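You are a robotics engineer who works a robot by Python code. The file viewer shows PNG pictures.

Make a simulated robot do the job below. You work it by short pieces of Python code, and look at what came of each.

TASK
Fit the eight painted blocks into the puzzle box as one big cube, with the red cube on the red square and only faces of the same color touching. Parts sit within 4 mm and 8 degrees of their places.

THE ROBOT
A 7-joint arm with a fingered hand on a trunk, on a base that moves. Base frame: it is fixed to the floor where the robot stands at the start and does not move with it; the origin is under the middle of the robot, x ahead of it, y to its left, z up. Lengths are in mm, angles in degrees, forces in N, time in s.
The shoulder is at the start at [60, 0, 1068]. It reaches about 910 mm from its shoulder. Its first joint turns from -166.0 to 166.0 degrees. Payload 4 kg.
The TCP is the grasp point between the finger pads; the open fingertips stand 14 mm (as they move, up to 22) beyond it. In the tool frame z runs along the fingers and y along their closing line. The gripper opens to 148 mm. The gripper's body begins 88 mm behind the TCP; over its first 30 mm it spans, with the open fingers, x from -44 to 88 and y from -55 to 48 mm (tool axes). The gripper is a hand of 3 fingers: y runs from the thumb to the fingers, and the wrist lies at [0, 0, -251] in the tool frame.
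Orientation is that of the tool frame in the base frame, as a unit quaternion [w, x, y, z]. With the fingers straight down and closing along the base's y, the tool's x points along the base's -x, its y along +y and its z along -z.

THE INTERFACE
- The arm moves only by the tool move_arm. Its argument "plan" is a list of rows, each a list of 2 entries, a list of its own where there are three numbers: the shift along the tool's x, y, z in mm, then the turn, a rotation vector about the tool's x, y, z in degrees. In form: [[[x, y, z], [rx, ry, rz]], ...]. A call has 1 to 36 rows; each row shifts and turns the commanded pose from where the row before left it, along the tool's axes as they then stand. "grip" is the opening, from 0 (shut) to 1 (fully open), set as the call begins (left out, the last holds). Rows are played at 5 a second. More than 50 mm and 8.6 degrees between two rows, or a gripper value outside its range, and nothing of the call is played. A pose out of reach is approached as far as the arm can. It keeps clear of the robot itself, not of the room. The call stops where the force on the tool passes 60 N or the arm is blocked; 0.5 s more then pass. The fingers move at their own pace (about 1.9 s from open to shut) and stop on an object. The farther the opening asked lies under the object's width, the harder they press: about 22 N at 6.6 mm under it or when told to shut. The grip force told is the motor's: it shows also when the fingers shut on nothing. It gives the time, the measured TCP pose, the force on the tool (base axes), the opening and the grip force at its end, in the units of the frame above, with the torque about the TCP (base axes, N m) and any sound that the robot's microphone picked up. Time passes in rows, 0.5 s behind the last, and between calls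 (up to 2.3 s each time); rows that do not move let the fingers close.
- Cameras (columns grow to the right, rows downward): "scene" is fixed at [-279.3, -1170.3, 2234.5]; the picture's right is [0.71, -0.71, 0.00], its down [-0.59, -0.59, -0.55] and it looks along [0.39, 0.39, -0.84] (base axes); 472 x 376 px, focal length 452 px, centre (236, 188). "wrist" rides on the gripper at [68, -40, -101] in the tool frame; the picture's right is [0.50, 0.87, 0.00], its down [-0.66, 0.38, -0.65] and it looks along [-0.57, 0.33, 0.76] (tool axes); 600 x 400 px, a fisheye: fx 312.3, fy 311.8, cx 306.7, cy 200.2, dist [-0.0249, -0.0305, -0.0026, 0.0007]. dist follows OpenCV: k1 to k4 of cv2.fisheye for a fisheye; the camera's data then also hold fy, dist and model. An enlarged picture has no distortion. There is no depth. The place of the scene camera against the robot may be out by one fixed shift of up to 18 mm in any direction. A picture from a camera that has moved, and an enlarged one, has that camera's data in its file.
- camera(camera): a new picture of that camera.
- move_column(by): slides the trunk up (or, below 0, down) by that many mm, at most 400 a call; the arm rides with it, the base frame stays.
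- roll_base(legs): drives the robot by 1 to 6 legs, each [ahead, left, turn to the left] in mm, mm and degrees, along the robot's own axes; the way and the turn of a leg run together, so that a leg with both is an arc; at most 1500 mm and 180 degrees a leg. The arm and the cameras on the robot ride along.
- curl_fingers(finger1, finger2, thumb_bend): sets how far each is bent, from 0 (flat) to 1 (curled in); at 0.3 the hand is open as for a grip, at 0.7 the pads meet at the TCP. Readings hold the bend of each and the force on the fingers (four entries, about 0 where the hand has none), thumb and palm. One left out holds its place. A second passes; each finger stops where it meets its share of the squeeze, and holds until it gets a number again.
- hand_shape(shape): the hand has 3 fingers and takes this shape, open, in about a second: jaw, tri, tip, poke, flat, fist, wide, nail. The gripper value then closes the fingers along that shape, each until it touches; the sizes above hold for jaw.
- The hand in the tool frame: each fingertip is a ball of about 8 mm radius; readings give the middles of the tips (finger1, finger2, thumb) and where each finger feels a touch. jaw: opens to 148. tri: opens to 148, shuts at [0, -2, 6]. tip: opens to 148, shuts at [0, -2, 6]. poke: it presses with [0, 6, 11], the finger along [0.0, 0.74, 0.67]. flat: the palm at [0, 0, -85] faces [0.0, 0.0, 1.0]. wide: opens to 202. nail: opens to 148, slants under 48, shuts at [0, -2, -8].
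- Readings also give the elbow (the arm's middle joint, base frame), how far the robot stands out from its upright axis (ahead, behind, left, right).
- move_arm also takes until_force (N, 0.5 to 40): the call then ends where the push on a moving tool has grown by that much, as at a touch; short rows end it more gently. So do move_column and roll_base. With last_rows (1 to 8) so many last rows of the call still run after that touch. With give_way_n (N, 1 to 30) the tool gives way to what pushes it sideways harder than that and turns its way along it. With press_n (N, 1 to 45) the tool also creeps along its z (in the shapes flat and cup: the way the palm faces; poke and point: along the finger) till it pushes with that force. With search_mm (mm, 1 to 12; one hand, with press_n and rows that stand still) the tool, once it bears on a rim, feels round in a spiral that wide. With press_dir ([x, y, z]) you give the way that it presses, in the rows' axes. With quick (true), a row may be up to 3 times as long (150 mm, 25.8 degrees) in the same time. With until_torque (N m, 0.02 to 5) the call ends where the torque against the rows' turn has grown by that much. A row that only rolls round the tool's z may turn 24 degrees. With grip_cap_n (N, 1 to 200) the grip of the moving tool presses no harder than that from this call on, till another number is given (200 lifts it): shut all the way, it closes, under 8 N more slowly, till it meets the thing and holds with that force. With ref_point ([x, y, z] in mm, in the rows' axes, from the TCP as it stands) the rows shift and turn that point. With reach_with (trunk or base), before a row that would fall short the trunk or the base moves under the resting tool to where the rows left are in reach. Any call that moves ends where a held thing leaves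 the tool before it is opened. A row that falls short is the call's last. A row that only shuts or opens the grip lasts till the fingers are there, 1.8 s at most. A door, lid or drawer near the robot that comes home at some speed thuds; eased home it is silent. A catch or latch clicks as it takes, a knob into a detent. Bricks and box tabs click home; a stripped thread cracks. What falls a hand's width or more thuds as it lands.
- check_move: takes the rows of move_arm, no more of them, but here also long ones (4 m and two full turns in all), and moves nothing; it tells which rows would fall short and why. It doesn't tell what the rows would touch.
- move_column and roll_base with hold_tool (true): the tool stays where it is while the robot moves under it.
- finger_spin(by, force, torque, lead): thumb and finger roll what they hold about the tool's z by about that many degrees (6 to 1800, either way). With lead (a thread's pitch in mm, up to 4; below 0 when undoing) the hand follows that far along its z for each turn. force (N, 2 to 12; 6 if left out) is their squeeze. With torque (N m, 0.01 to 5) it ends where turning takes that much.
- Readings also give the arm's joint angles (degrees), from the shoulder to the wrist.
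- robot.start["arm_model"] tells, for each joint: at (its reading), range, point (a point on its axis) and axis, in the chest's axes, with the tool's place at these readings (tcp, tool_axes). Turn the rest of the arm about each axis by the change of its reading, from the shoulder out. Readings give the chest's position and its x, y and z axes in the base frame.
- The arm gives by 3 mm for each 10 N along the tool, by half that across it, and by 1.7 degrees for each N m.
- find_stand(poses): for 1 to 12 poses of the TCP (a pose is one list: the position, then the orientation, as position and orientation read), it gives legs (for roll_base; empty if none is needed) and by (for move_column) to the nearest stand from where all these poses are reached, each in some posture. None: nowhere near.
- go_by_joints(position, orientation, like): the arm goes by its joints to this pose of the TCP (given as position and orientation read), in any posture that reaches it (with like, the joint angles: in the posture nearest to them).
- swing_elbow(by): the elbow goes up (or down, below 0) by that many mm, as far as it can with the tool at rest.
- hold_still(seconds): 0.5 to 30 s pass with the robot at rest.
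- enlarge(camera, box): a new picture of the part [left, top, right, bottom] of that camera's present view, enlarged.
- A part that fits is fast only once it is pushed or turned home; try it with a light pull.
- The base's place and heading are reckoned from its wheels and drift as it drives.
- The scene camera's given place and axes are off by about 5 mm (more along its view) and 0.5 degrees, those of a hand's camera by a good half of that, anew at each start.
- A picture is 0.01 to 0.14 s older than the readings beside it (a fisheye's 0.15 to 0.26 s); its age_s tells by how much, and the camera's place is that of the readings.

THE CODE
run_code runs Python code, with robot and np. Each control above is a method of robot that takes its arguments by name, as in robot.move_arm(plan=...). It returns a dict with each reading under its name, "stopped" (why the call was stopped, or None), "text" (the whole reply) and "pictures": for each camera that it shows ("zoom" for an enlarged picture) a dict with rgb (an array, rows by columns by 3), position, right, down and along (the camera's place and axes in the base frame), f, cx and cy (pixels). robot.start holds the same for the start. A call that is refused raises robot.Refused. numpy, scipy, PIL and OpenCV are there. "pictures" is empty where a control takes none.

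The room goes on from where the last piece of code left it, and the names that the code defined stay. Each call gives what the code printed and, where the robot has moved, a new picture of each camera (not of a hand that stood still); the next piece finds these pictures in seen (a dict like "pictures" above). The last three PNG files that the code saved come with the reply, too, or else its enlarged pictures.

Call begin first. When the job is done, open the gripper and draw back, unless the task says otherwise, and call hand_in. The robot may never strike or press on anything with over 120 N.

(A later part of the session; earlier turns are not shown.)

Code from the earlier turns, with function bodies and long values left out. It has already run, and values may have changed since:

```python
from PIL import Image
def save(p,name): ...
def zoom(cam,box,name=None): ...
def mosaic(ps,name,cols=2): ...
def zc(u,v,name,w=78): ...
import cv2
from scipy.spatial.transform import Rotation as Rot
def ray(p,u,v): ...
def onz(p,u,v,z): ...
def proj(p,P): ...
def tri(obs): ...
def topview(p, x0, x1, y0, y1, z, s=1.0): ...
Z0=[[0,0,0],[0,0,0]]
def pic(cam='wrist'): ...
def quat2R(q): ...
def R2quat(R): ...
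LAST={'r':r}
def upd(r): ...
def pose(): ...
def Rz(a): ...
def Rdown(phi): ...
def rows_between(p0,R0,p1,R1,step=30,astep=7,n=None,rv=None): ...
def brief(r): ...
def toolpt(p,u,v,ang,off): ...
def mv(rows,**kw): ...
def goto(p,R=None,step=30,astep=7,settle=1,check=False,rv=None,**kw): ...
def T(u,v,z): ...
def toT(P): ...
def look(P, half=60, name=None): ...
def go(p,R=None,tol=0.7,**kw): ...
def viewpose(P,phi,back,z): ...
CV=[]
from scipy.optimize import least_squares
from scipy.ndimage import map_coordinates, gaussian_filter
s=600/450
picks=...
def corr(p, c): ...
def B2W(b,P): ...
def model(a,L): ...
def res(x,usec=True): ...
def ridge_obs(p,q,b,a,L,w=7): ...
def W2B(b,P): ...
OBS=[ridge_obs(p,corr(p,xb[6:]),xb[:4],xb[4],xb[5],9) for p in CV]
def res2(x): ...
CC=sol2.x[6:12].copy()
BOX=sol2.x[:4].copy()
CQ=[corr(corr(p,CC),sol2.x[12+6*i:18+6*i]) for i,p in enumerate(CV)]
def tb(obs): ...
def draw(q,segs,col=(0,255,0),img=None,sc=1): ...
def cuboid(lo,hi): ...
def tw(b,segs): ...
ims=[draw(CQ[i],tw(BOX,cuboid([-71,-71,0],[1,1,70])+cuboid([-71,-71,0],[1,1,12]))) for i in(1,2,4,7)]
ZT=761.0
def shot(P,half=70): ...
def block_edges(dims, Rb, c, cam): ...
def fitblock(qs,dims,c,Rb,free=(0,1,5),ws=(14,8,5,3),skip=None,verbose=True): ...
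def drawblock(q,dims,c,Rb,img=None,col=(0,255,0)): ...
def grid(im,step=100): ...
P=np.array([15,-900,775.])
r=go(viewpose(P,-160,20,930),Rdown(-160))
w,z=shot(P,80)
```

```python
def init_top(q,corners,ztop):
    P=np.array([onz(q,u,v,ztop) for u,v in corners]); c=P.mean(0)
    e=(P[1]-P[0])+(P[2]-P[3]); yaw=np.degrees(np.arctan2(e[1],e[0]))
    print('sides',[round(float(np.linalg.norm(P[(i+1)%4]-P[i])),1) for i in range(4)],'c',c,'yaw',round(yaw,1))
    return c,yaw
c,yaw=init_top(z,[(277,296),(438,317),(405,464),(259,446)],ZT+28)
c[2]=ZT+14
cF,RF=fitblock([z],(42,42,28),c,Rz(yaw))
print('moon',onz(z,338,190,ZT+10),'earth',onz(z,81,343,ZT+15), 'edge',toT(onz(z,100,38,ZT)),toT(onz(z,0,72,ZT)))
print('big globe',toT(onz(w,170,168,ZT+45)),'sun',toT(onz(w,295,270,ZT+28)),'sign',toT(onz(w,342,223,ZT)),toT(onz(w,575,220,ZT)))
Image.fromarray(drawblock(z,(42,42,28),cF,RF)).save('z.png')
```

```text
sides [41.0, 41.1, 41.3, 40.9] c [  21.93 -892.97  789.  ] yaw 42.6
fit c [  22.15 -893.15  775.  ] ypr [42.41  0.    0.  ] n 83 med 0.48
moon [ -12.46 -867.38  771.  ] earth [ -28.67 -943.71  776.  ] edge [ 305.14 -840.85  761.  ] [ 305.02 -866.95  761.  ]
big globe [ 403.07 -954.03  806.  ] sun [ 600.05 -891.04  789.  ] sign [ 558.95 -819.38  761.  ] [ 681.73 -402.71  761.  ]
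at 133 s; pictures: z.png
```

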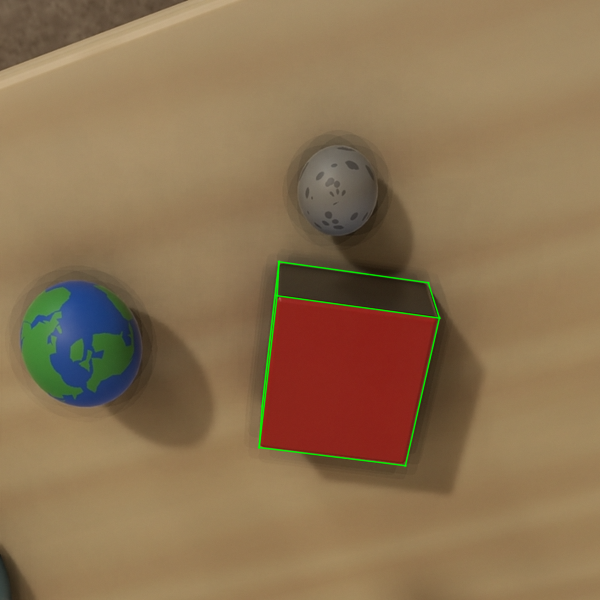

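```python
def bend(r): return float(0.7-(r-8)/185)
def tips(): return np.array(LAST['r']['fingertips'])
def curl(f=None,t=None,f1=None,f2=None,wait=True):
    kw={}
    if f is not None: f1=f2=f
    if f1 is not None: kw['finger1']=bend(f1)
    if f2 is not None: kw['finger2']=bend(f2)
    if t is not None: kw['thumb_bend']=bend(t)
    r=upd(robot.curl_fingers(**kw))
    if wait:
        for i in range(4):
            a=tips(); r=upd(robot.hold_still(seconds=0.6))
            if np.abs(tips()-a).max()<0.8: break
    print('tips',r['fingertips'],'bend',r['bend'],'ff',r['finger forces'],'grip',r['grip_force'],r.get('touch'))
    return r
r=mv([Z0]*2,grip_cap_n=8)
r=curl(f=14,t=59)
phi=42.41-180; Rg=Rdown(phi)
pg=cF-Rg@np.array([0,-25,0]); pg[2]=ZT+27
r=go(pg+[0,0,45],Rg); brief(r); print(r['fingertips'])
w,z=shot(cF,90)
c2,R2=fitblock([z],(42,42,28),cF,RF,ws=(8,5,3))
im=drawblock(z,(42,42,28),cF,RF)
def drawtips(q,im,col=(255,255,0)):
    p,R=pose()
    for t in tips():
        X=p+R@t; uv=proj(q,X)[0]; d=X-q['position']; e=np.cross(d,[0,0,1]); e/=np.linalg.norm(e); rad=np.linalg.norm(proj(q,X+8*e)[0]-uv)
        cv2.circle(im,(int(uv[0]*16),int(uv[1]*16)),int(rad*16),col,1,cv2.LINE_AA,4)
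    return im
Image.fromarray(drawtips(z,im)).save('z.png')
```

```text
tips [[14.0, 8.8, 5.9], [-14.2, 7.7, 6.1], [-0.4, -60.3, 6.3]] bend [0.66, 0.65, 0.43] ff [0.0, 0.1, 0.0, 0.0, 0.1, 0.1] grip 0.1 None
pos [38.7, -874.7, 832.9] F [-0.08, 0.04, 0.05] gap 53.9 ff [0.0, 0.0, 0.0, 0.0, 0.0, 0.1] J [-92.1, -62.6, -112.1, 103.2, -65.8, 64.9, -62.3]   []
[[13.2, 7.8, 5.7], [-14.2, 7.7, 6.1], [-0.4, -60.3, 6.3]]
fit c [  22.41 -890.65  775.  ] ypr [42.39  0.    0.  ] n 63 med 0.48
at 141 s; pictures: scene, wrist, z.png
```

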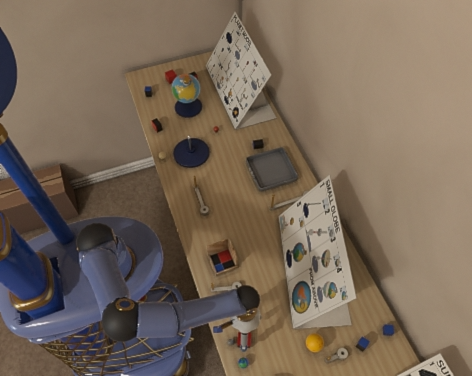

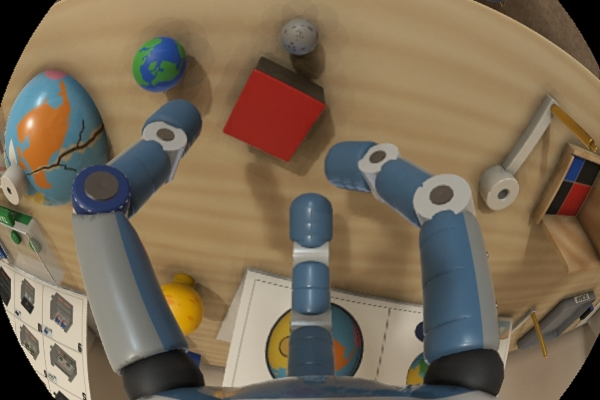

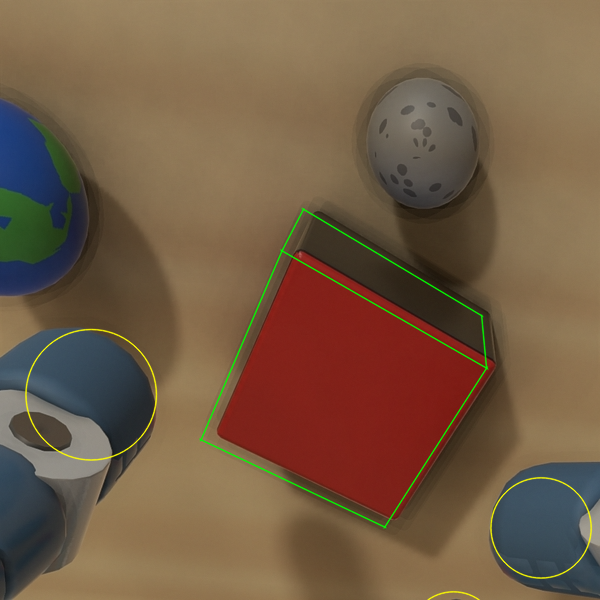

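```python
cF,RF=c2,R2
pg=cF-Rg@np.array([0,-26,0]); pg[2]=ZT+27
r=go(pg+[0,0,20],Rg); brief(r)
r=goto(pg,Rg,step=4,settle=3,until_force=3); brief(r)
w,z=shot(cF,110)
c2,R2=fitblock([z],(42,42,28),cF,RF,ws=(8,5,3))
def intool(c,Rb=None):
    p,R=pose(); 
    if Rb is None: return R.T@(c-p)
    return R.T@(c-p),R.T@Rb
print(intool(c2),tips())
Image.fromarray(drawtips(z,drawblock(z,(42,42,28),c2,R2))).save('z.png')
```

```text
pos [41.5, -874.5, 806.9] F [0.11, -0.27, 0.02] gap 53.9 ff [0.1, 0.0, 0.1, 0.0, 0.0, 0.1] J [-93.1, -64.7, -114.6, 103.9, -68.7, 62.0, -60.0]   []
pos [41.6, -872.9, 787.5] F [0.05, -0.12, -0.06] gap 53.9 ff [0.0, 0.0, 0.0, 0.0, 0.0, 0.1] J [-93.9, -66.3, -116.3, 103.9, -70.6, 60.5, -59.5]   []
fit c [  21.66 -891.4   775.  ] ypr [42.09  0.    0.  ] n 66 med 1.07
[ -0.11 -27.17  12.65] [[ 13.2   7.8   5.7]
 [-14.2   7.7   6.1]
 [ -0.4 -60.3   6.3]]
at 146 s; pictures: scene, wrist, z.png
```

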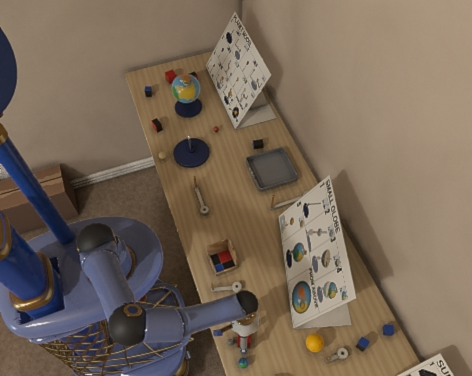

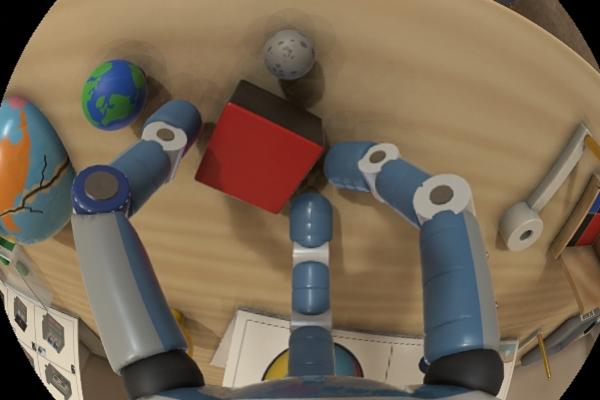

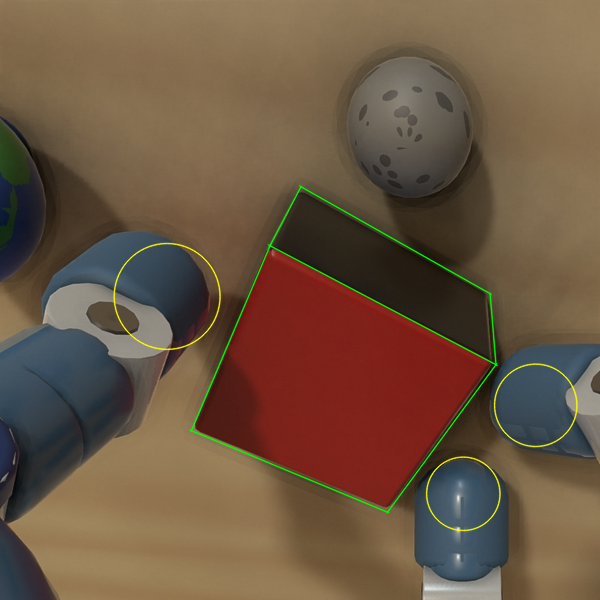

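```python
r=mv([[[0,-2.5,0],[0,0,0]]]*2+[Z0]*3); brief(r); print(intool(c2))
r=curl(t=40)
brief(r)
w,z=shot(cF,110)
c3,R3=fitblock([z],(42,42,28),c2,R2,ws=(12,8,5,3))
print(intool(c3,R3))
Image.fromarray(drawtips(z,drawblock(z,(42,42,28),c3,R3))).save('z.png')
```

```text
pos [37.6, -874.9, 787.7] F [-0.29, 0.15, 0.28] gap 53.9 ff [0.1, 0.1, 0.0, 0.0, 0.0, 0.0] J [-93.4, -66.4, -116.4, 103.7, -70.6, 60.5, -60.2]   []
[ -1.34 -22.88  12.74]
tips [[12.8, 9.6, 5.8], [-12.2, 9.2, 6.2], [0.0, -44.1, 6.2]] bend [0.66, 0.65, 0.5] ff [4.2, 4.0, 0.0, 0.1, 8.1, 0.0] grip 8.3 [[12.7, 2.5, 6.3], [-13.6, 3.2, 6.4], [0.3, -39.3, 5.4]]
pos [37.6, -874.9, 787.8] F [-0.14, -0.28, 0.24] gap 40.0 ff [4.2, 4.0, 0.0, 0.1, 8.1, 0.0] J [-93.4, -66.4, -116.4, 103.7, -70.6, 60.5, -60.2]   [('touch', [[12.7, 2.5, 6.3], [-13.6, 3.2, 6.4], [0.3, -39.3, 5.4]])]
fit c [  23.83 -890.06  775.  ] ypr [43.11  0.    0.  ] n 80 med 0.68
(array([ -1.82, -20.38,  12.84]), array([[ 0.01,  1.  , -0.  ],
       [ 1.  , -0.01, -0.  ],
       [-0.  , -0.  , -1.  ]]))
at 150 s; pictures: scene, wrist, z.png
```

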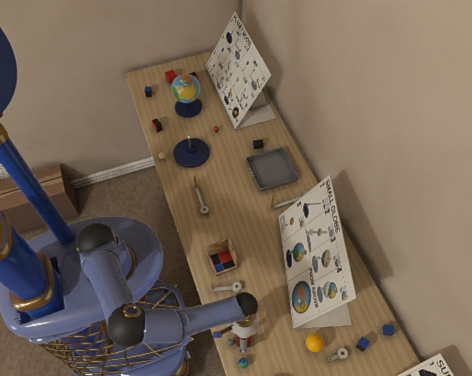

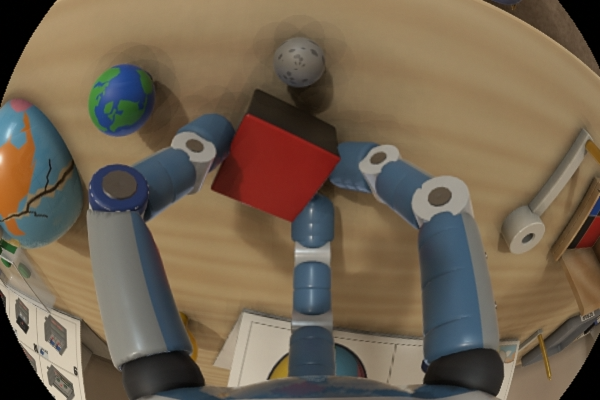

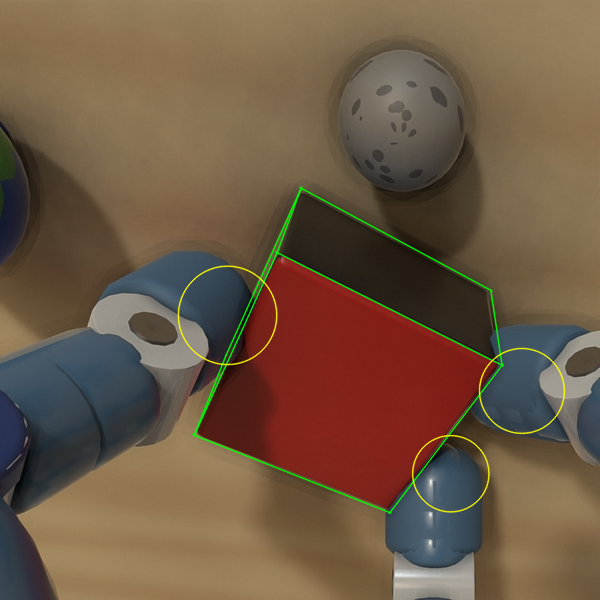

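```python
Hc,HR=intool(c3,R3)
p,R=pose()
r=goto(p+[0,0,30],R,step=8); r=go(p+[0,0,130],R); brief(r)
def heldfit(dims,Hc,HR,free=(0,1,2,3,4,5),name='z.png',ws=(10,6,4,3)):
    p,R=pose(); w,z=shot(p+R@Hc,100); p,R=pose()
    c,Rb=fitblock([z],dims,p+R@Hc,R@HR,free=free,ws=ws,skip=nearfinger,verbose=False)
    if name: Image.fromarray(drawtips(z,drawblock(z,dims,c,Rb))).save(name)
    a,b=intool(c,Rb); print('held at',a,'rot change',np.degrees(Rot.from_matrix(b@HR.T).as_rotvec()))
    return a,b
def nearfinger(q,uv,P):
    im=q['rgb']; u,v=int(uv[0]),int(uv[1]); pt=np.asarray(im[max(v-6,0):v+7,max(u-6,0):u+7]).reshape(-1,3).astype(float)
    teal=(pt[:,2]>pt[:,0]+12)&(pt[:,1]>0.68*pt[:,2])&(pt[:,1]>pt[:,0]+8)
    return teal.mean()>0.12
Hc2,HR2=heldfit((42,42,28),Hc,HR)
r=go(T(480,-600,930),Rdown(-120)); brief(r)
r=go(T(560,-360,930),Rdown(-112)); brief(r)
```

```text
pos [36.5, -874.4, 919.7] F [-0.26, 0.31, -0.4] gap 40.0 ff [4.0, 4.0, 0.1, 0.0, 7.9, 0.0] J [-88.0, -55.8, -103.7, 101.4, -57.5, 72.3, -66.8]   [('touch', [[12.6, 2.4, 5.6], [-13.2, 2.7, 5.4], [-0.1, -38.3, 6.4]])]
held at [ -2.97 -18.28  15.85] rot change [ 0.38 -1.22 -0.16]
pos [187.9, -746.1, 930.5] F [0.11, -0.09, -0.7] gap 40.1 ff [4.2, 4.0, 0.1, 0.1, 8.1, 0.0] J [-110.4, -53.7, -101.3, 104.9, -56.7, 72.2, -57.5]   [('touch', [[13.5, 3.0, 5.9], [-12.8, 2.8, 5.7], [-0.5, -39.7, 5.9]])]
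pos [358.7, -561.5, 930.0] F [0.07, 0.12, -0.56] gap 40.1 ff [3.9, 4.0, 0.0, 0.0, 8.0, 0.1] J [-150.3, -58.8, -107.2, 86.5, -56.8, 77.4, -43.7]   [('touch', [[13.1, 2.8, 5.8], [-13.0, 2.5, 5.6], [-0.4, -38.8, 6.4]])]
at 163 s; pictures: scene, wrist, z.png
```

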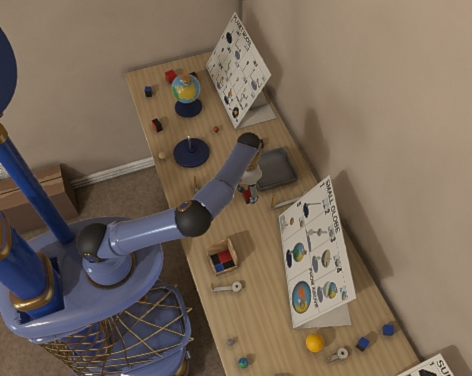

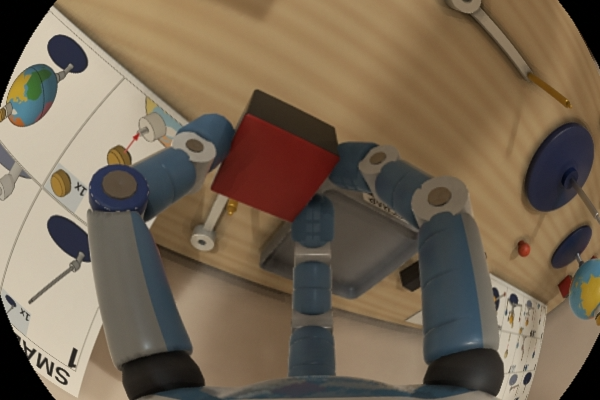

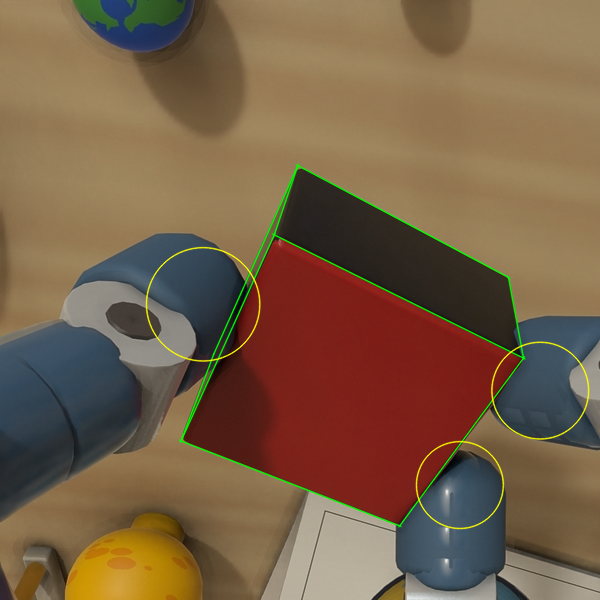

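```python
p,R=pose()
r=go([p[0],p[1],ZT+27+10],R); brief(r)
r=mv([[[0,0,1.5],[0,0,0]]]*10,until_force=2.0); brief(r)
r=upd(robot.hold_still(seconds=0.6)); brief(r)
zplace=pose()[0][2]
r=curl(t=57)
r=mv([[[0,2,0],[0,0,0]]]*2+[Z0]*2)
p,R=pose(); cF=p+R@(Hc2-np.array([0,4,0])); cF[2]=ZT+14; RF=R@HR; RF=Rz(Rot.from_matrix(RF).as_euler('ZYX',degrees=True)[0])
SV=[]
w,z=shot(cF,100); SV.append(z)
r=go(p+[0,0,50],R); w,z=shot(cF,80); SV.append(z)
for phi,back,zz in[(-160,20,850),(-220,10,860),(-280,10,850),(-280,60,900),(-200,0,960)]:
    r=go(viewpose(cF,phi,back,zz) if zz!=850 or phi!=-160 else viewpose(cF,phi,back,860),Rdown(phi)); w,z=shot(cF,70); SV.append(z)
for z in SV:
    c,Rb=fitblock([z],(42,42,28),cF,RF,skip=nearfinger,ws=(20,12,8,5,3)); z['fit']=(c,Rb)
mosaic([cv2.resize(drawblock(z,(42,42,28),*z['fit']),(450,450),interpolation=cv2.INTER_AREA) for z in SV],'m.png',4)
```

```text
pos [358.3, -561.9, 799.3] F [-0.1, 0.18, -0.05] gap 40.1 ff [4.0, 4.0, 0.0, 0.1, 8.0, 0.0] J [-152.3, -69.3, -116.2, 90.4, -67.0, 65.1, -39.1]   [('touch', [[13.1, 2.7, 6.0], [-12.7, 2.6, 6.0], [0.1, -38.7, 6.2]])]
STOPPED: stopped in row 9: the force on the tool changed by as much as was asked; the commanded pose now lies on the row's line, as far along as the tool got
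pos [358.2, -562.1, 787.6] F [-0.3, -0.4, 1.5] gap 39.6 ff [4.1, 4.0, 0.0, 0.0, 8.1, 0.0] J [-152.6, -70.2, -117.0, 90.2, -67.8, 64.3, -38.8] STOP stopped in row 9: the force on the tool changed by as much as was asked; the commanded pose now lies on the row's line, as far along as the tool got [('touch', [[12.7, 2.8, 6.0], [-12.9, 3.6, 5.9], [0.1, -38.6, 5.6]])]
pos [357.6, -561.2, 789.3] F [0.41, -0.24, 0.79] gap 39.6 ff [4.0, 4.0, 0.0, 0.0, 8.3, 0.1] J [-152.6, -70.2, -117.0, 90.4, -67.9, 64.2, -38.7]   [('touch', [[13.6, 2.4, 5.3], [-13.6, 2.5, 5.3], [0.2, -39.2, 6.2]])]
tips [[12.4, 2.2, 4.8], [-12.3, 2.9, 4.7], [0.3, -58.3, 5.3]] bend [0.68, 0.68, 0.44] ff [0.1, 0.0, 0.0, 0.1, 0.0, 0.0] grip 0.1 None
fit c [ 351.28 -577.37  775.  ] ypr [67.82  0.    0.  ] n 24 med 1.6
fit c [ 352.8  -576.29  775.  ] ypr [67.8  0.   0. ] n 24 med 0.83
fit c [ 351.5  -579.39  775.  ] ypr [67.55  0.    0.  ] n 21 med 0.66
fit c [ 354.26 -576.1   775.  ] ypr [69.29  0.    0.  ] n 24 med 0.71
fit c [ 353.2  -577.82  775.  ] ypr [67.76  0.    0.  ] n 28 med 0.06
fit c [ 352.2  -584.79  775.  ] ypr [70.27  0.    0.  ] n 55 med 0.45
fit c [ 351.45 -581.86  775.  ] ypr [69.78  0.    0.  ] n 52 med 0.8
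at 198 s; pictures: scene, wrist, m.png
```

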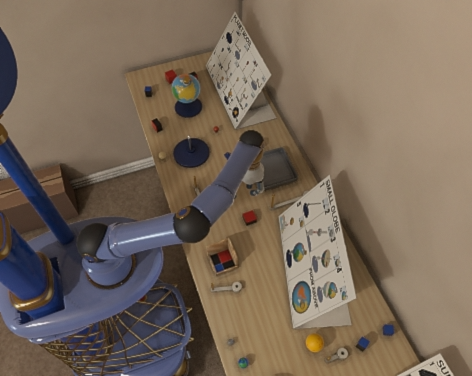

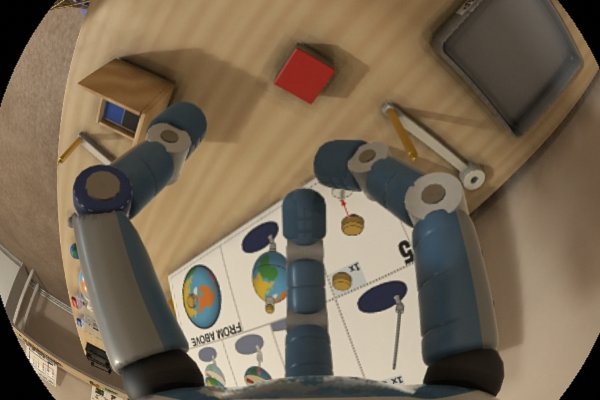

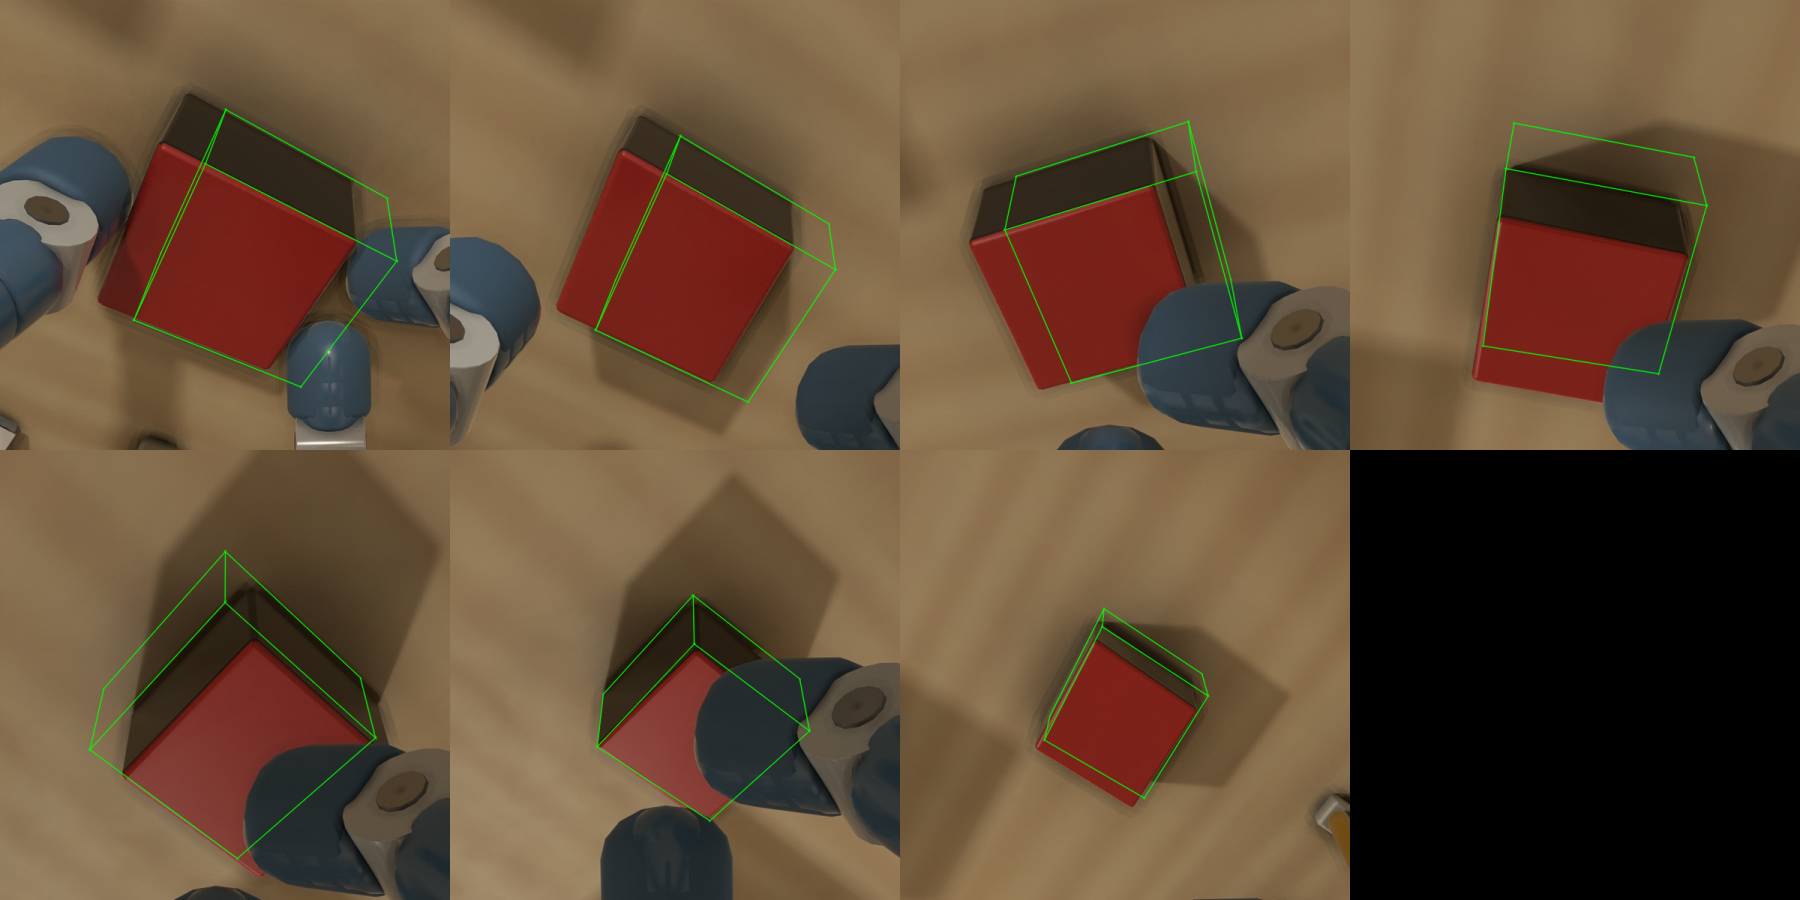

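```python
cF=np.array([349.5,-584.5,775.]); RF=Rz(68)
for z in SV:
    c,Rb=fitblock([z],(42,42,28),cF,RF,skip=nearfinger,ws=(14,10,8,5,3)); z['fit']=(c,Rb)
mosaic([cv2.resize(drawblock(z,(42,42,28),*z['fit']),(450,450),interpolation=cv2.INTER_AREA) for z in SV],'m.png',4)
r=mv([Z0]*9,grip=0.1); print(r['fingertips'])
# touch box floor
Pc=B2W(BOX,[-44,-44,0])
r=go([Pc[0],Pc[1],930],Rdown(-100)); brief(r)
```

```text
fit c [ 348.07 -585.56  775.  ] ypr [66.64  0.    0.  ] n 56 med 0.87
fit c [ 348.97 -585.8   775.  ] ypr [67.43  0.    0.  ] n 66 med 0.81
fit c [ 348.31 -587.26  775.  ] ypr [67.54  0.    0.  ] n 68 med 1.37
fit c [ 349.52 -585.61  775.  ] ypr [67.07  0.    0.  ] n 57 med 0.51
fit c [ 349.91 -585.71  775.  ] ypr [67.63  0.    0.  ] n 57 med 0.34
fit c [ 352.16 -584.81  775.  ] ypr [70.29  0.    0.  ] n 55 med 0.46
fit c [ 349.76 -586.46  775.  ] ypr [68.89  0.    0.  ] n 81 med 0.69
[[13.4, 7.5, 6.4], [-12.0, 8.8, 5.8], [0.0, -16.0, 6.0]]
pos [149.5, -646.9, 930.0] F [0.58, -0.08, 0.23] gap 16.4 ff [0.0, 0.0, 0.0, 0.1, 0.0, 0.1] J [-105.7, -67.2, -82.2, 124.2, -66.7, 83.5, -53.4]   []
at 207 s; pictures: scene, wrist, m.png
```

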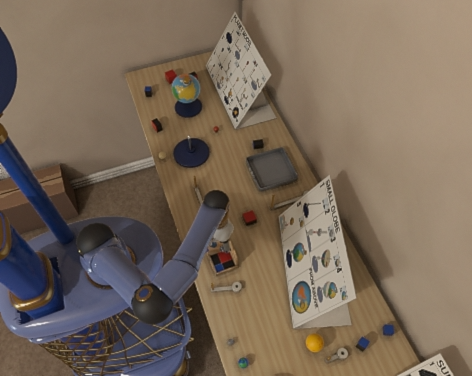

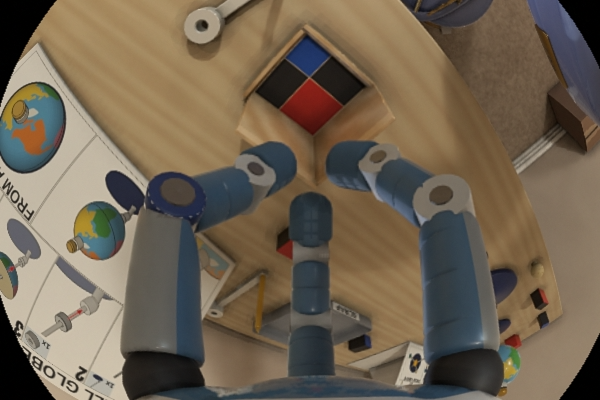

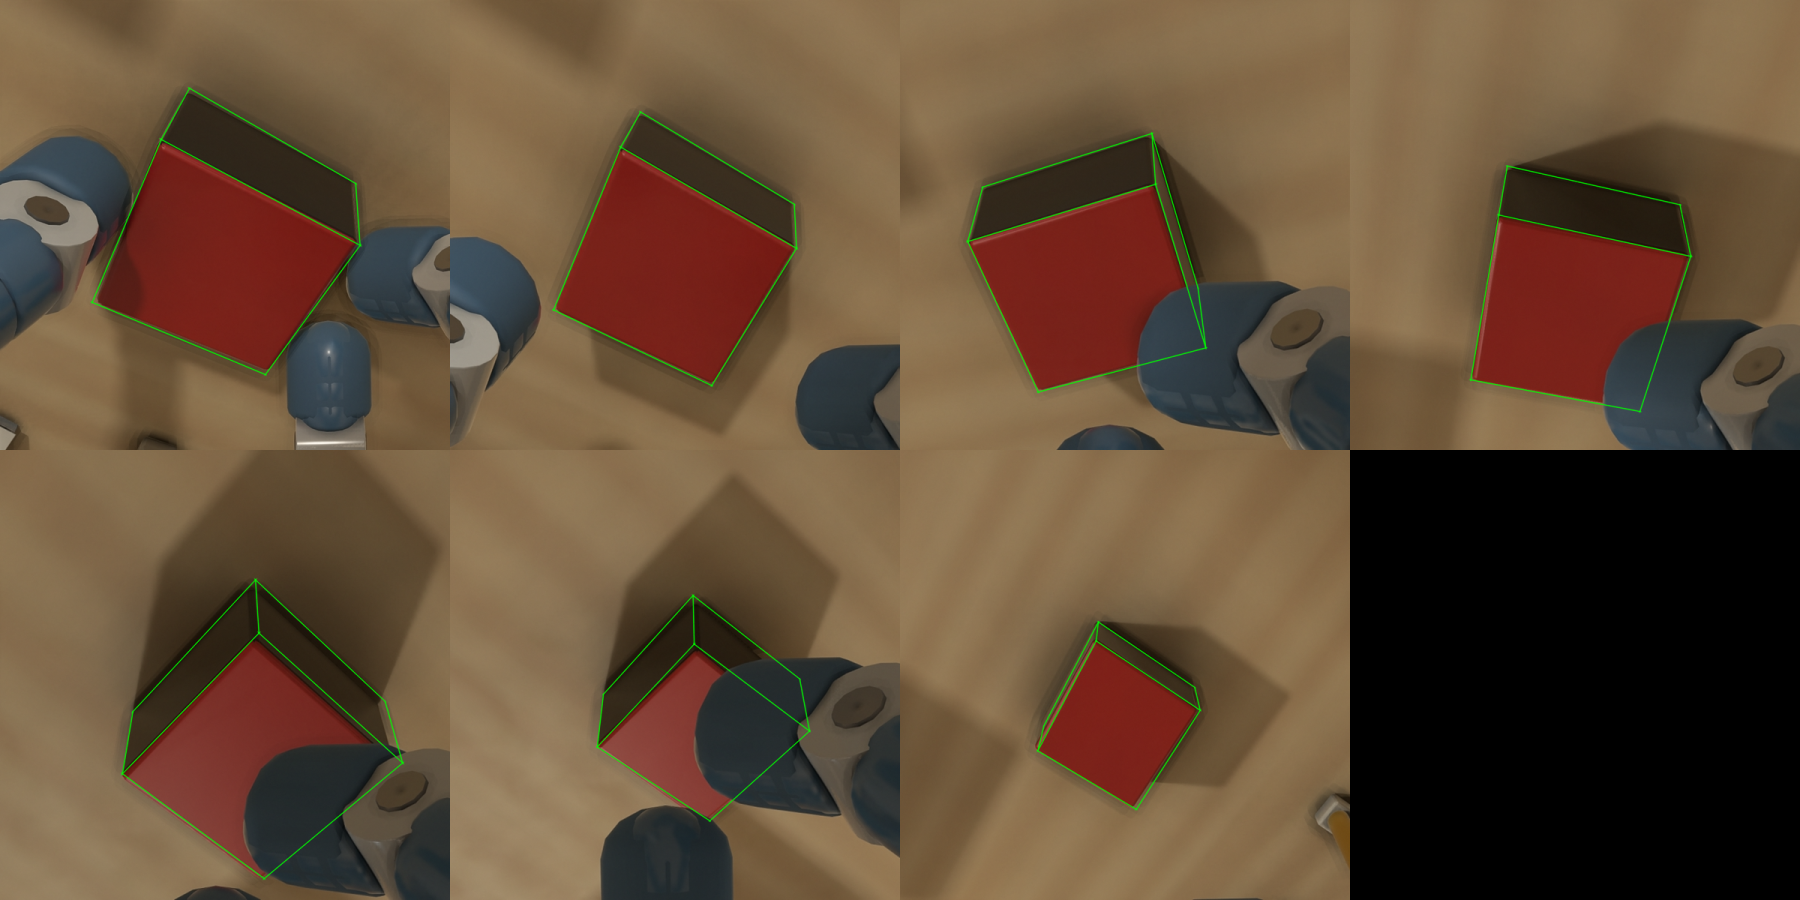

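```python
r=mv([Z0]*4,grip=0.04); print(r['fingertips'])
Pc=B2W(BOX,[-50,-50,0])
r=go([Pc[0],Pc[1],860],Rdown(-97)); 
r=goto([Pc[0],Pc[1],797],Rdown(-97),step=5,until_force=2,settle=2); brief(r)
def probe(n=14,d=1.0,F=1.5):
    r=mv([[[0,0,d],[0,0,0]]]*n,until_force=F)
    r=upd(robot.hold_still(seconds=0.6)); brief(r)
    p,R=pose(); print('lowest tip z',[round(float((p+R@t)[2]-8),1) for t in tips()])
    return r
if not r['stopped']: probe(20)
p,R=pose(); r=goto(p+[0,0,100],R,step=15)
r=go([349,-586,900],Rdown(-112))
r=go([349,-586,812],Rdown(-112)); probe()
r=go([349,-586,830],Rdown(-112))
r=go(T(540,-440,830),Rdown(-112)); r=go(T(540,-440,783),Rdown(-112)); probe()
r=go(T(540,-440,900),Rdown(-112))
```

```text
[[8.9, 7.0, 6.6], [-9.5, 5.8, 5.6], [0.6, -10.8, 6.1]]
pos [141.1, -647.1, 795.0] F [0.56, -0.07, -0.29] gap 5.4 ff [0.0, 0.1, 0.1, 0.0, 0.0, 0.0] J [-110.3, -68.7, -106.0, 129.2, -82.4, 64.5, -52.6]   []
STOPPED: stopped in row 16: the force on the tool changed by as much as was asked; the commanded pose now lies on the row's line, as far along as the tool got
pos [140.0, -647.9, 783.2] F [-0.03, -0.39, 0.46] gap 5.4 ff [0.2, 0.0, 0.0, 0.1, 0.5, 0.0] J [-112.1, -66.6, -109.9, 129.0, -82.7, 60.4, -52.3]   [('touch', [None, None, [2.6, -11.5, 15.5]])]
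lowest tip z [768.6, 769.5, 769.1]
STOPPED: stopped in row 12: the force on the tool changed by as much as was asked; the commanded pose now lies on the row's line, as far along as the tool got
pos [349.0, -583.5, 803.2] F [-0.06, -0.48, 0.96] gap 5.4 ff [0.2, 0.0, 0.0, 0.0, 0.8, 0.0] J [-148.3, -70.7, -113.2, 91.2, -69.4, 67.8, -40.5]   [('touch', [None, None, [-1.6, -11.2, 14.8]])]
lowest tip z [788.6, 789.5, 789.1]
STOPPED: stopped in row 10: the force on the tool changed by as much as was asked; the commanded pose now lies on the row's line, as far along as the tool got
pos [307.6, -625.8, 775.0] F [-0.29, -0.01, 0.79] gap 5.1 ff [0.3, 0.1, 0.0, 0.0, 0.8, 0.0] J [-140.4, -71.1, -115.4, 98.2, -73.2, 63.4, -42.0]   [('touch', [None, None, [1.8, -12.5, 15.3]])]
lowest tip z [760.9, 761.3, 760.9]
at 246 s; pictures: scene, wrist
```

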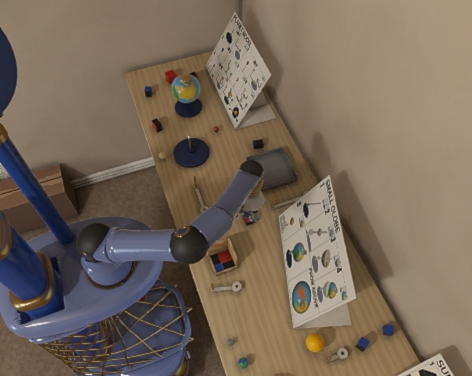

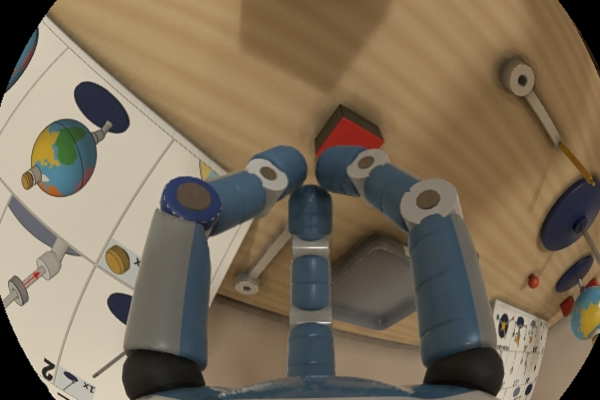

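```python
ZT=760.8; ZF=768.8
def edge_obs(q,dims,c,Rb,w=4,skip=nearfinger):
    im=gaussian_filter(np.sqrt(np.asarray(q['rgb']).astype(float)),(1,1,0)); out=[]
    h=np.array(dims)/2-0.3
    for A,B,nv in block_edges(dims,Rb,c,q['position']):
        for t in np.linspace(0.12,0.88,7):
            P=A+(B-A)*t; uv=proj(q,np.array([P,P+(B-A)*0.02])@Rb.T+c)
            d=uv[1]-uv[0]; d/=np.linalg.norm(d); n=np.array([-d[1],d[0]])
            if not(w<uv[0,0]<600-w and w<uv[0,1]<600-w) or skip(q,uv[0],P): continue
            ss=np.arange(-w-1,w+1.01,0.5)
            pr=np.mean([[map_coordinates(im[...,ch],(uv[0]+k*d+ss[:,None]*n)[:,::-1].T,order=1) for ch in range(3)] for k in(-2,0,2)],0)
            g=np.linalg.norm(pr[:,4:]-pr[:,:-4],axis=0); sm=ss[2:-2]; i=np.argmax(g)
            if g[i]<1.2 or i in(0,len(g)-1): continue
            lo,hi=max(i-2,0),i+3; m=(g[lo:hi]**2*sm[lo:hi]).sum()/(g[lo:hi]**2).sum()
            out.append((P/h,n,uv[0]+m*n))
    return [np.array(x) for x in zip(*out)]
SVs=[SV[i] for i in(0,1,2,3,4,6)]
EO=[edge_obs(z,(42,42,28),*z['fit'],w=7) for z in SVs]
def res3(x):
    # x: box x,y,yaw,a,L | CC | block x,y,yaw,ha,hb | per view
    b=[x[0],x[1],ZF,x[2]]; c=x[5:11]; out=[]
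    for i,(p,ob,pk) in enumerate(zip(CV,OBS,picks)):
        e=x[16+6*i:22+6*i]; q=corr(corr(p,c),e)
        for ax,uv in ob[::2]:
            P=W2B(b,onz(q,uv[0],uv[1],ZF)); out.append((P[ax]+x[3])/0.15)
        m=model(x[3],x[4])
        for k,uv in pk.items(): out+=list((proj(q,B2W(b,m[k]))[0]-((np.array(uv)+0.5)*s-0.5))/2)
        out+=list(e[:3]/0.6)+list(e[3:]/0.1)
    for j,(z,(P,N,U)) in enumerate(zip(SVs,EO)):
        e=x[64+6*j:70+6*j]; q=corr(corr(z,c-CC0),e)
        X=(P*np.array([x[14],x[14],x[15]]))@Rz(x[13]).T+np.array([x[11],x[12],ZT+14])
        out+=list(((proj(q,X)-U)*N).sum(1)/2.5)+list(e[:3]/0.6)+list(e[3:]/0.1)
    return np.array(out+list(c[:3]/3)+list(c[3:]/0.3)+[(x[15]-13.6)/0.2])
CC0=CC.copy()
x0=np.r_[BOX[0],BOX[1],BOX[3],42,70,CC,349,-586,67.5,20.7,13.7,np.zeros(48+36)]
s3=least_squares(res3,x0,loss='soft_l1'); print(s3.x[:16]); cov=np.linalg.inv(s3.jac.T@s3.jac); print(np.sqrt(np.diag(cov))[:16]); print(s3.x[16:].reshape(-1,6))
```

```text
[ 206.15 -621.62  -22.     41.89   69.44    0.96   -2.56   -0.92    0.34    0.32   -0.08  349.42 -586.06   67.79   20.48   13.61]
[0.53 0.51 0.27 0.26 0.49 0.82 0.8  1.13 0.17 0.16 0.27 0.39 0.42 0.32 0.14 0.14]
[[ 0.41 -0.16  0.06  0.02  0.05  0.  ]
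 [-0.04  0.14 -0.21 -0.02 -0.01  0.03]
 [-0.23 -0.65  0.17  0.06 -0.03  0.  ]
 [-0.09 -0.19 -0.02  0.02 -0.02 -0.01]
 [-0.08 -0.82  0.14  0.08 -0.01  0.01]
 [ 0.12  0.23  0.06 -0.03  0.   -0.02]
 [-0.29  0.63 -0.05 -0.1  -0.04  0.03]
 [ 0.09  0.4  -0.2  -0.04  0.   -0.03]
 [-0.3  -0.37 -0.56  0.   -0.    0.02]
 [-0.02 -0.22  0.07  0.01  0.02  0.01]
 [ 0.71  0.9   0.21 -0.02  0.08 -0.07]
 [ 0.04 -0.19 -0.12  0.01  0.01  0.01]
 [-0.19  0.44  0.92 -0.01 -0.04 -0.03]
 [ 0.15 -0.09 -0.25  0.05  0.02  0.04]]
at 246 s; pictures: none, as the robot has not moved
```

```python
CC=s3.x[5:11].copy(); BOX=np.array([s3.x[0],s3.x[1],ZF,s3.x[2]]); cF=np.array([s3.x[11],s3.x[12],ZT+14]); RF=Rz(s3.x[13])
def block_edges(dims,Rb,c,cam,ins=0.45):
    h=np.array(dims)/2; cl=Rb.T@(cam-c); out=[]
    for ax in range(3):
        o=[i for i in range(3) if i!=ax]
        for s0 in(-1,1):
            for s1 in(-1,1):
                v0=s0*cl[o[0]]>h[o[0]]; v1=s1*cl[o[1]]>h[o[1]]
                if v0 or v1:
                    A=np.zeros(3);A[o[0]]=s0*(h[o[0]]-ins);A[o[1]]=s1*(h[o[1]]-ins);B=A.copy();A[ax]=-h[ax];B[ax]=h[ax]
                    out.append((A,B,int(v0)+int(v1)))
    return out
r=upd(robot.hand_shape(shape='wide'))
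r=go(T(430,-600,1000),Rdown(-145))
r=go(T(150,-900,1020),Rdown(-145)); brief(r)
wa,z=shot(T(300,-870,30),100); save(wa,'a.png')
r=go(T(450,-930,1020),Rdown(-145)); brief(r)
wb,zb=shot(T(790,-940,775),50); save(zb,'b.png')
```

```text
pos [-237.8, -881.1, 1019.4] F [-0.18, -0.15, 0.08] gap 201.7 ff [0.1, 0.1, 0.1, 0.0, 0.0, 0.0] J [-48.2, -61.2, -82.0, 98.0, -59.9, 93.1, -90.1]   []
pos [21.9, -1033.2, 1020.3] F [-0.24, 0.16, -0.22] gap 201.7 ff [0.1, 0.0, 0.0, 0.1, 0.0, 0.0] J [-108.4, -66.4, -100.3, 42.3, -66.6, 100.8, -87.9]   []
at 263 s; pictures: scene, wrist, a.png, b.png
```

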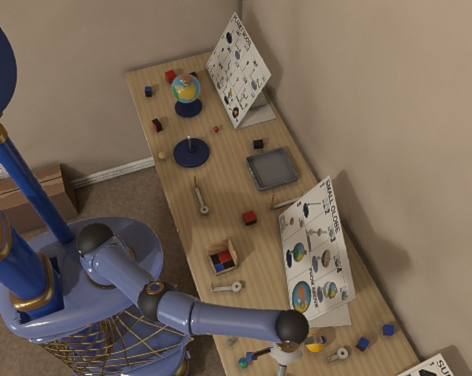

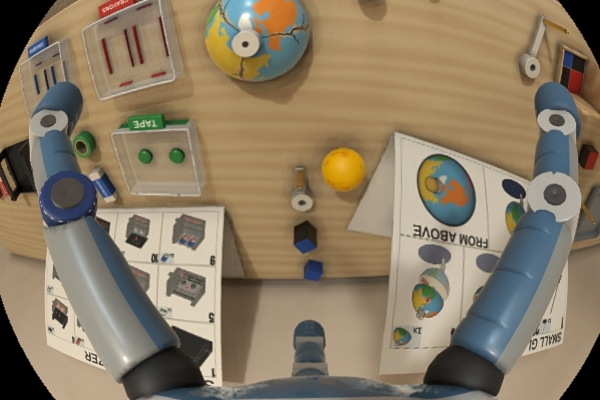

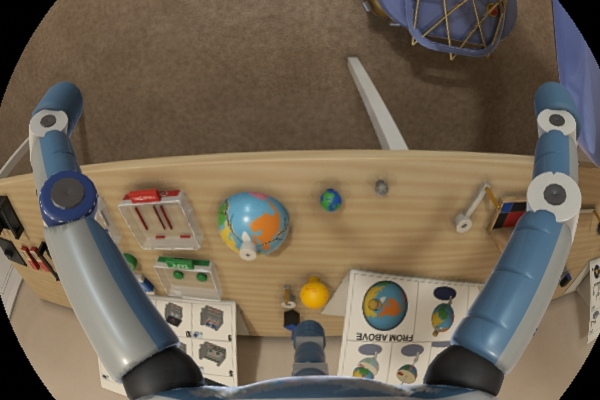

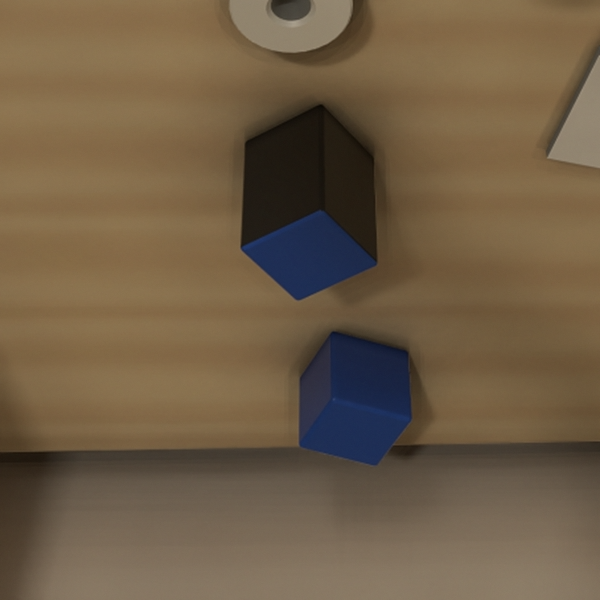

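```python
print('foot',toT(onz(wa,353,58,20)),toT(onz(wa,398,148,40)))
print('base front',toT(onz(wa,470,55,300)),toT(onz(wa,415,40,300)),toT(onz(wa,368,8,50)),toT(onz(wa,385,15,50)))
c,yaw=init_top(zb,[(321,209),(378,263),(298,300),(241,247)],ZT+42); c[2]=ZT+21
cB2,RB2_=fitblock([zb],(28,28,42),c,Rz(yaw)); print(toT(cB2))
c,yaw=init_top(zb,[(333,398),(412,417),(377,465),(299,445)],ZT+28); c[2]=ZT+14
cC,RC_=fitblock([zb],(28,28,28),c,Rz(yaw)); print(toT(cC))
print('back edge',toT(onz(zb,100,450,ZT)),toT(onz(zb,550,443,ZT)))
print('hub',toT(onz(zb,292,5,ZT+12)),'sign back foot',toT(onz(zb,548,157,ZT)))
for n,a,b in [('sign2 top R',(380,374),(341,392)),('sign2 bot R',(395,131),(349,271)),('sign3 top L',(221,385),(238,388)),('sign3 bot L',(223,206),(237,301)),('sun',(343,170),(314,293)),('globe hub',(245,42),(248,253)),('armpin',(301,168),(289,288))]:
    X,e=tri([(wb,*a),(wa,*b)]); print(n,toT(X),e)
SS=seen['scene']
print('sign2 top corners (scene, assume z 1000)',toT(onz(SS,355,298,1000)),toT(onz(SS,331,176,1000)))
print(tri([(wb,380,374),(SS,355,298)]),toT(tri([(wb,380,374),(SS,355,298)])[0]))
print(toT(np.array(LAST['r']['chest position'])))
```

```text
foot [ 344.94 -734.4    20.  ] [ 710.87 -521.78   40.  ]
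base front [ 223.   -430.46  300.  ] [ 206.63 -609.84  300.  ] [ 148.23 -696.27   50.  ] [ 168.04 -636.55   50.  ]
sides [26.4, 26.8, 26.6, 26.2] c [  277.47 -1159.16   802.8 ] yaw 10.1
fit c [  278.15 -1159.67   781.8 ] ypr [8.35 0.   0.  ] n 84 med 0.7
[ 735.65 -938.63  781.8 ]
sides [26.3, 27.2, 26.9, 26.3] c [  372.44 -1188.5    788.8 ] yaw 42.7
fit c [  373.53 -1189.33   774.8 ] ypr [43.38  0.    0.  ] n 79 med 0.38
[ 834.72 -925.89  774.8 ]
back edge [  881.99 -1012.4    760.8 ] [ 879.09 -858.75  760.8 ]
hub [ 671.29 -942.31  772.8 ] sign back foot [ 740.44 -869.56  760.8 ]
sign2 top R [1016.03 -793.17  910.39] [19.03, 19.03]
sign2 bot R [ 553.92 -819.9   764.93] [1.33, 1.33]
sign3 top L [  979.42 -1105.82   931.19] [34.93, 34.93]
sign3 bot L [  693.94 -1068.44   752.18] [3.73, 3.73]
sun [ 607.32 -887.28  779.81] [0.64, 0.64]
globe hub [ 424.04 -990.65  826.45] [0.81, 0.81]
armpin [ 617.17 -941.37  760.69] [2.1, 2.1]
sign2 top corners (scene, assume z 1000) [ 698.78 -888.85 1000.  ] [ 825.46 -490.57 1000.  ]
(array([  259.79, -1083.76,  1025.29]), [17.39, 17.39]) [ 687.36 -877.25 1025.29]
[  -7.27 -470.09 1067.8 ]
at 263 s; pictures: none, as the robot has not moved
```

```python
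r=go(T(300,-900,1000),Rdown(-100)); 
r=go(T(200,-900,880),Rdown(-75)); brief(r)
w1,z=shot(T(200,-470,800),100); save(w1,'a.png')
r=go(T(200,-900,990),Rdown(-75)); brief(r)
w2,z=shot(T(200,-470,800),100)
# draw reference lines in the robot's mid plane
def refs(w):
    segs=[];im=cv2.resize(np.asarray(w['rgb']).astype(np.uint8),None,fx=2,fy=2,interpolation=cv2.INTER_CUBIC)
    for u in(93,193,293):
        im=draw(w,[(T(u,-470,0),T(u,-470,950))],(0,255,0),im,2)
    for zz in(300,500,700,761,850):
        im=draw(w,[(T(0,-470,zz),T(300,-470,zz))],(255,255,0) if zz!=761 else (255,0,0),im,2)
    return im
Image.fromarray(refs(w1)).save('a.png');Image.fromarray(refs(w2)).save('b.png')
```

```text
pos [-193.0, -901.8, 879.9] F [0.18, -0.18, -0.01] gap 201.7 ff [0.0, 0.0, 0.0, 0.1, 0.0, 0.0] J [-56.7, -71.3, -95.0, 104.7, -72.9, 80.8, -149.8]   []
pos [-192.2, -902.6, 989.3] F [-0.37, -0.53, 0.36] gap 201.7 ff [0.0, 0.0, 0.0, 0.0, 0.0, 0.1] J [-56.1, -62.7, -86.0, 98.0, -62.5, 90.1, -153.9]   []
at 275 s; pictures: scene, wrist, a.png, b.png
```

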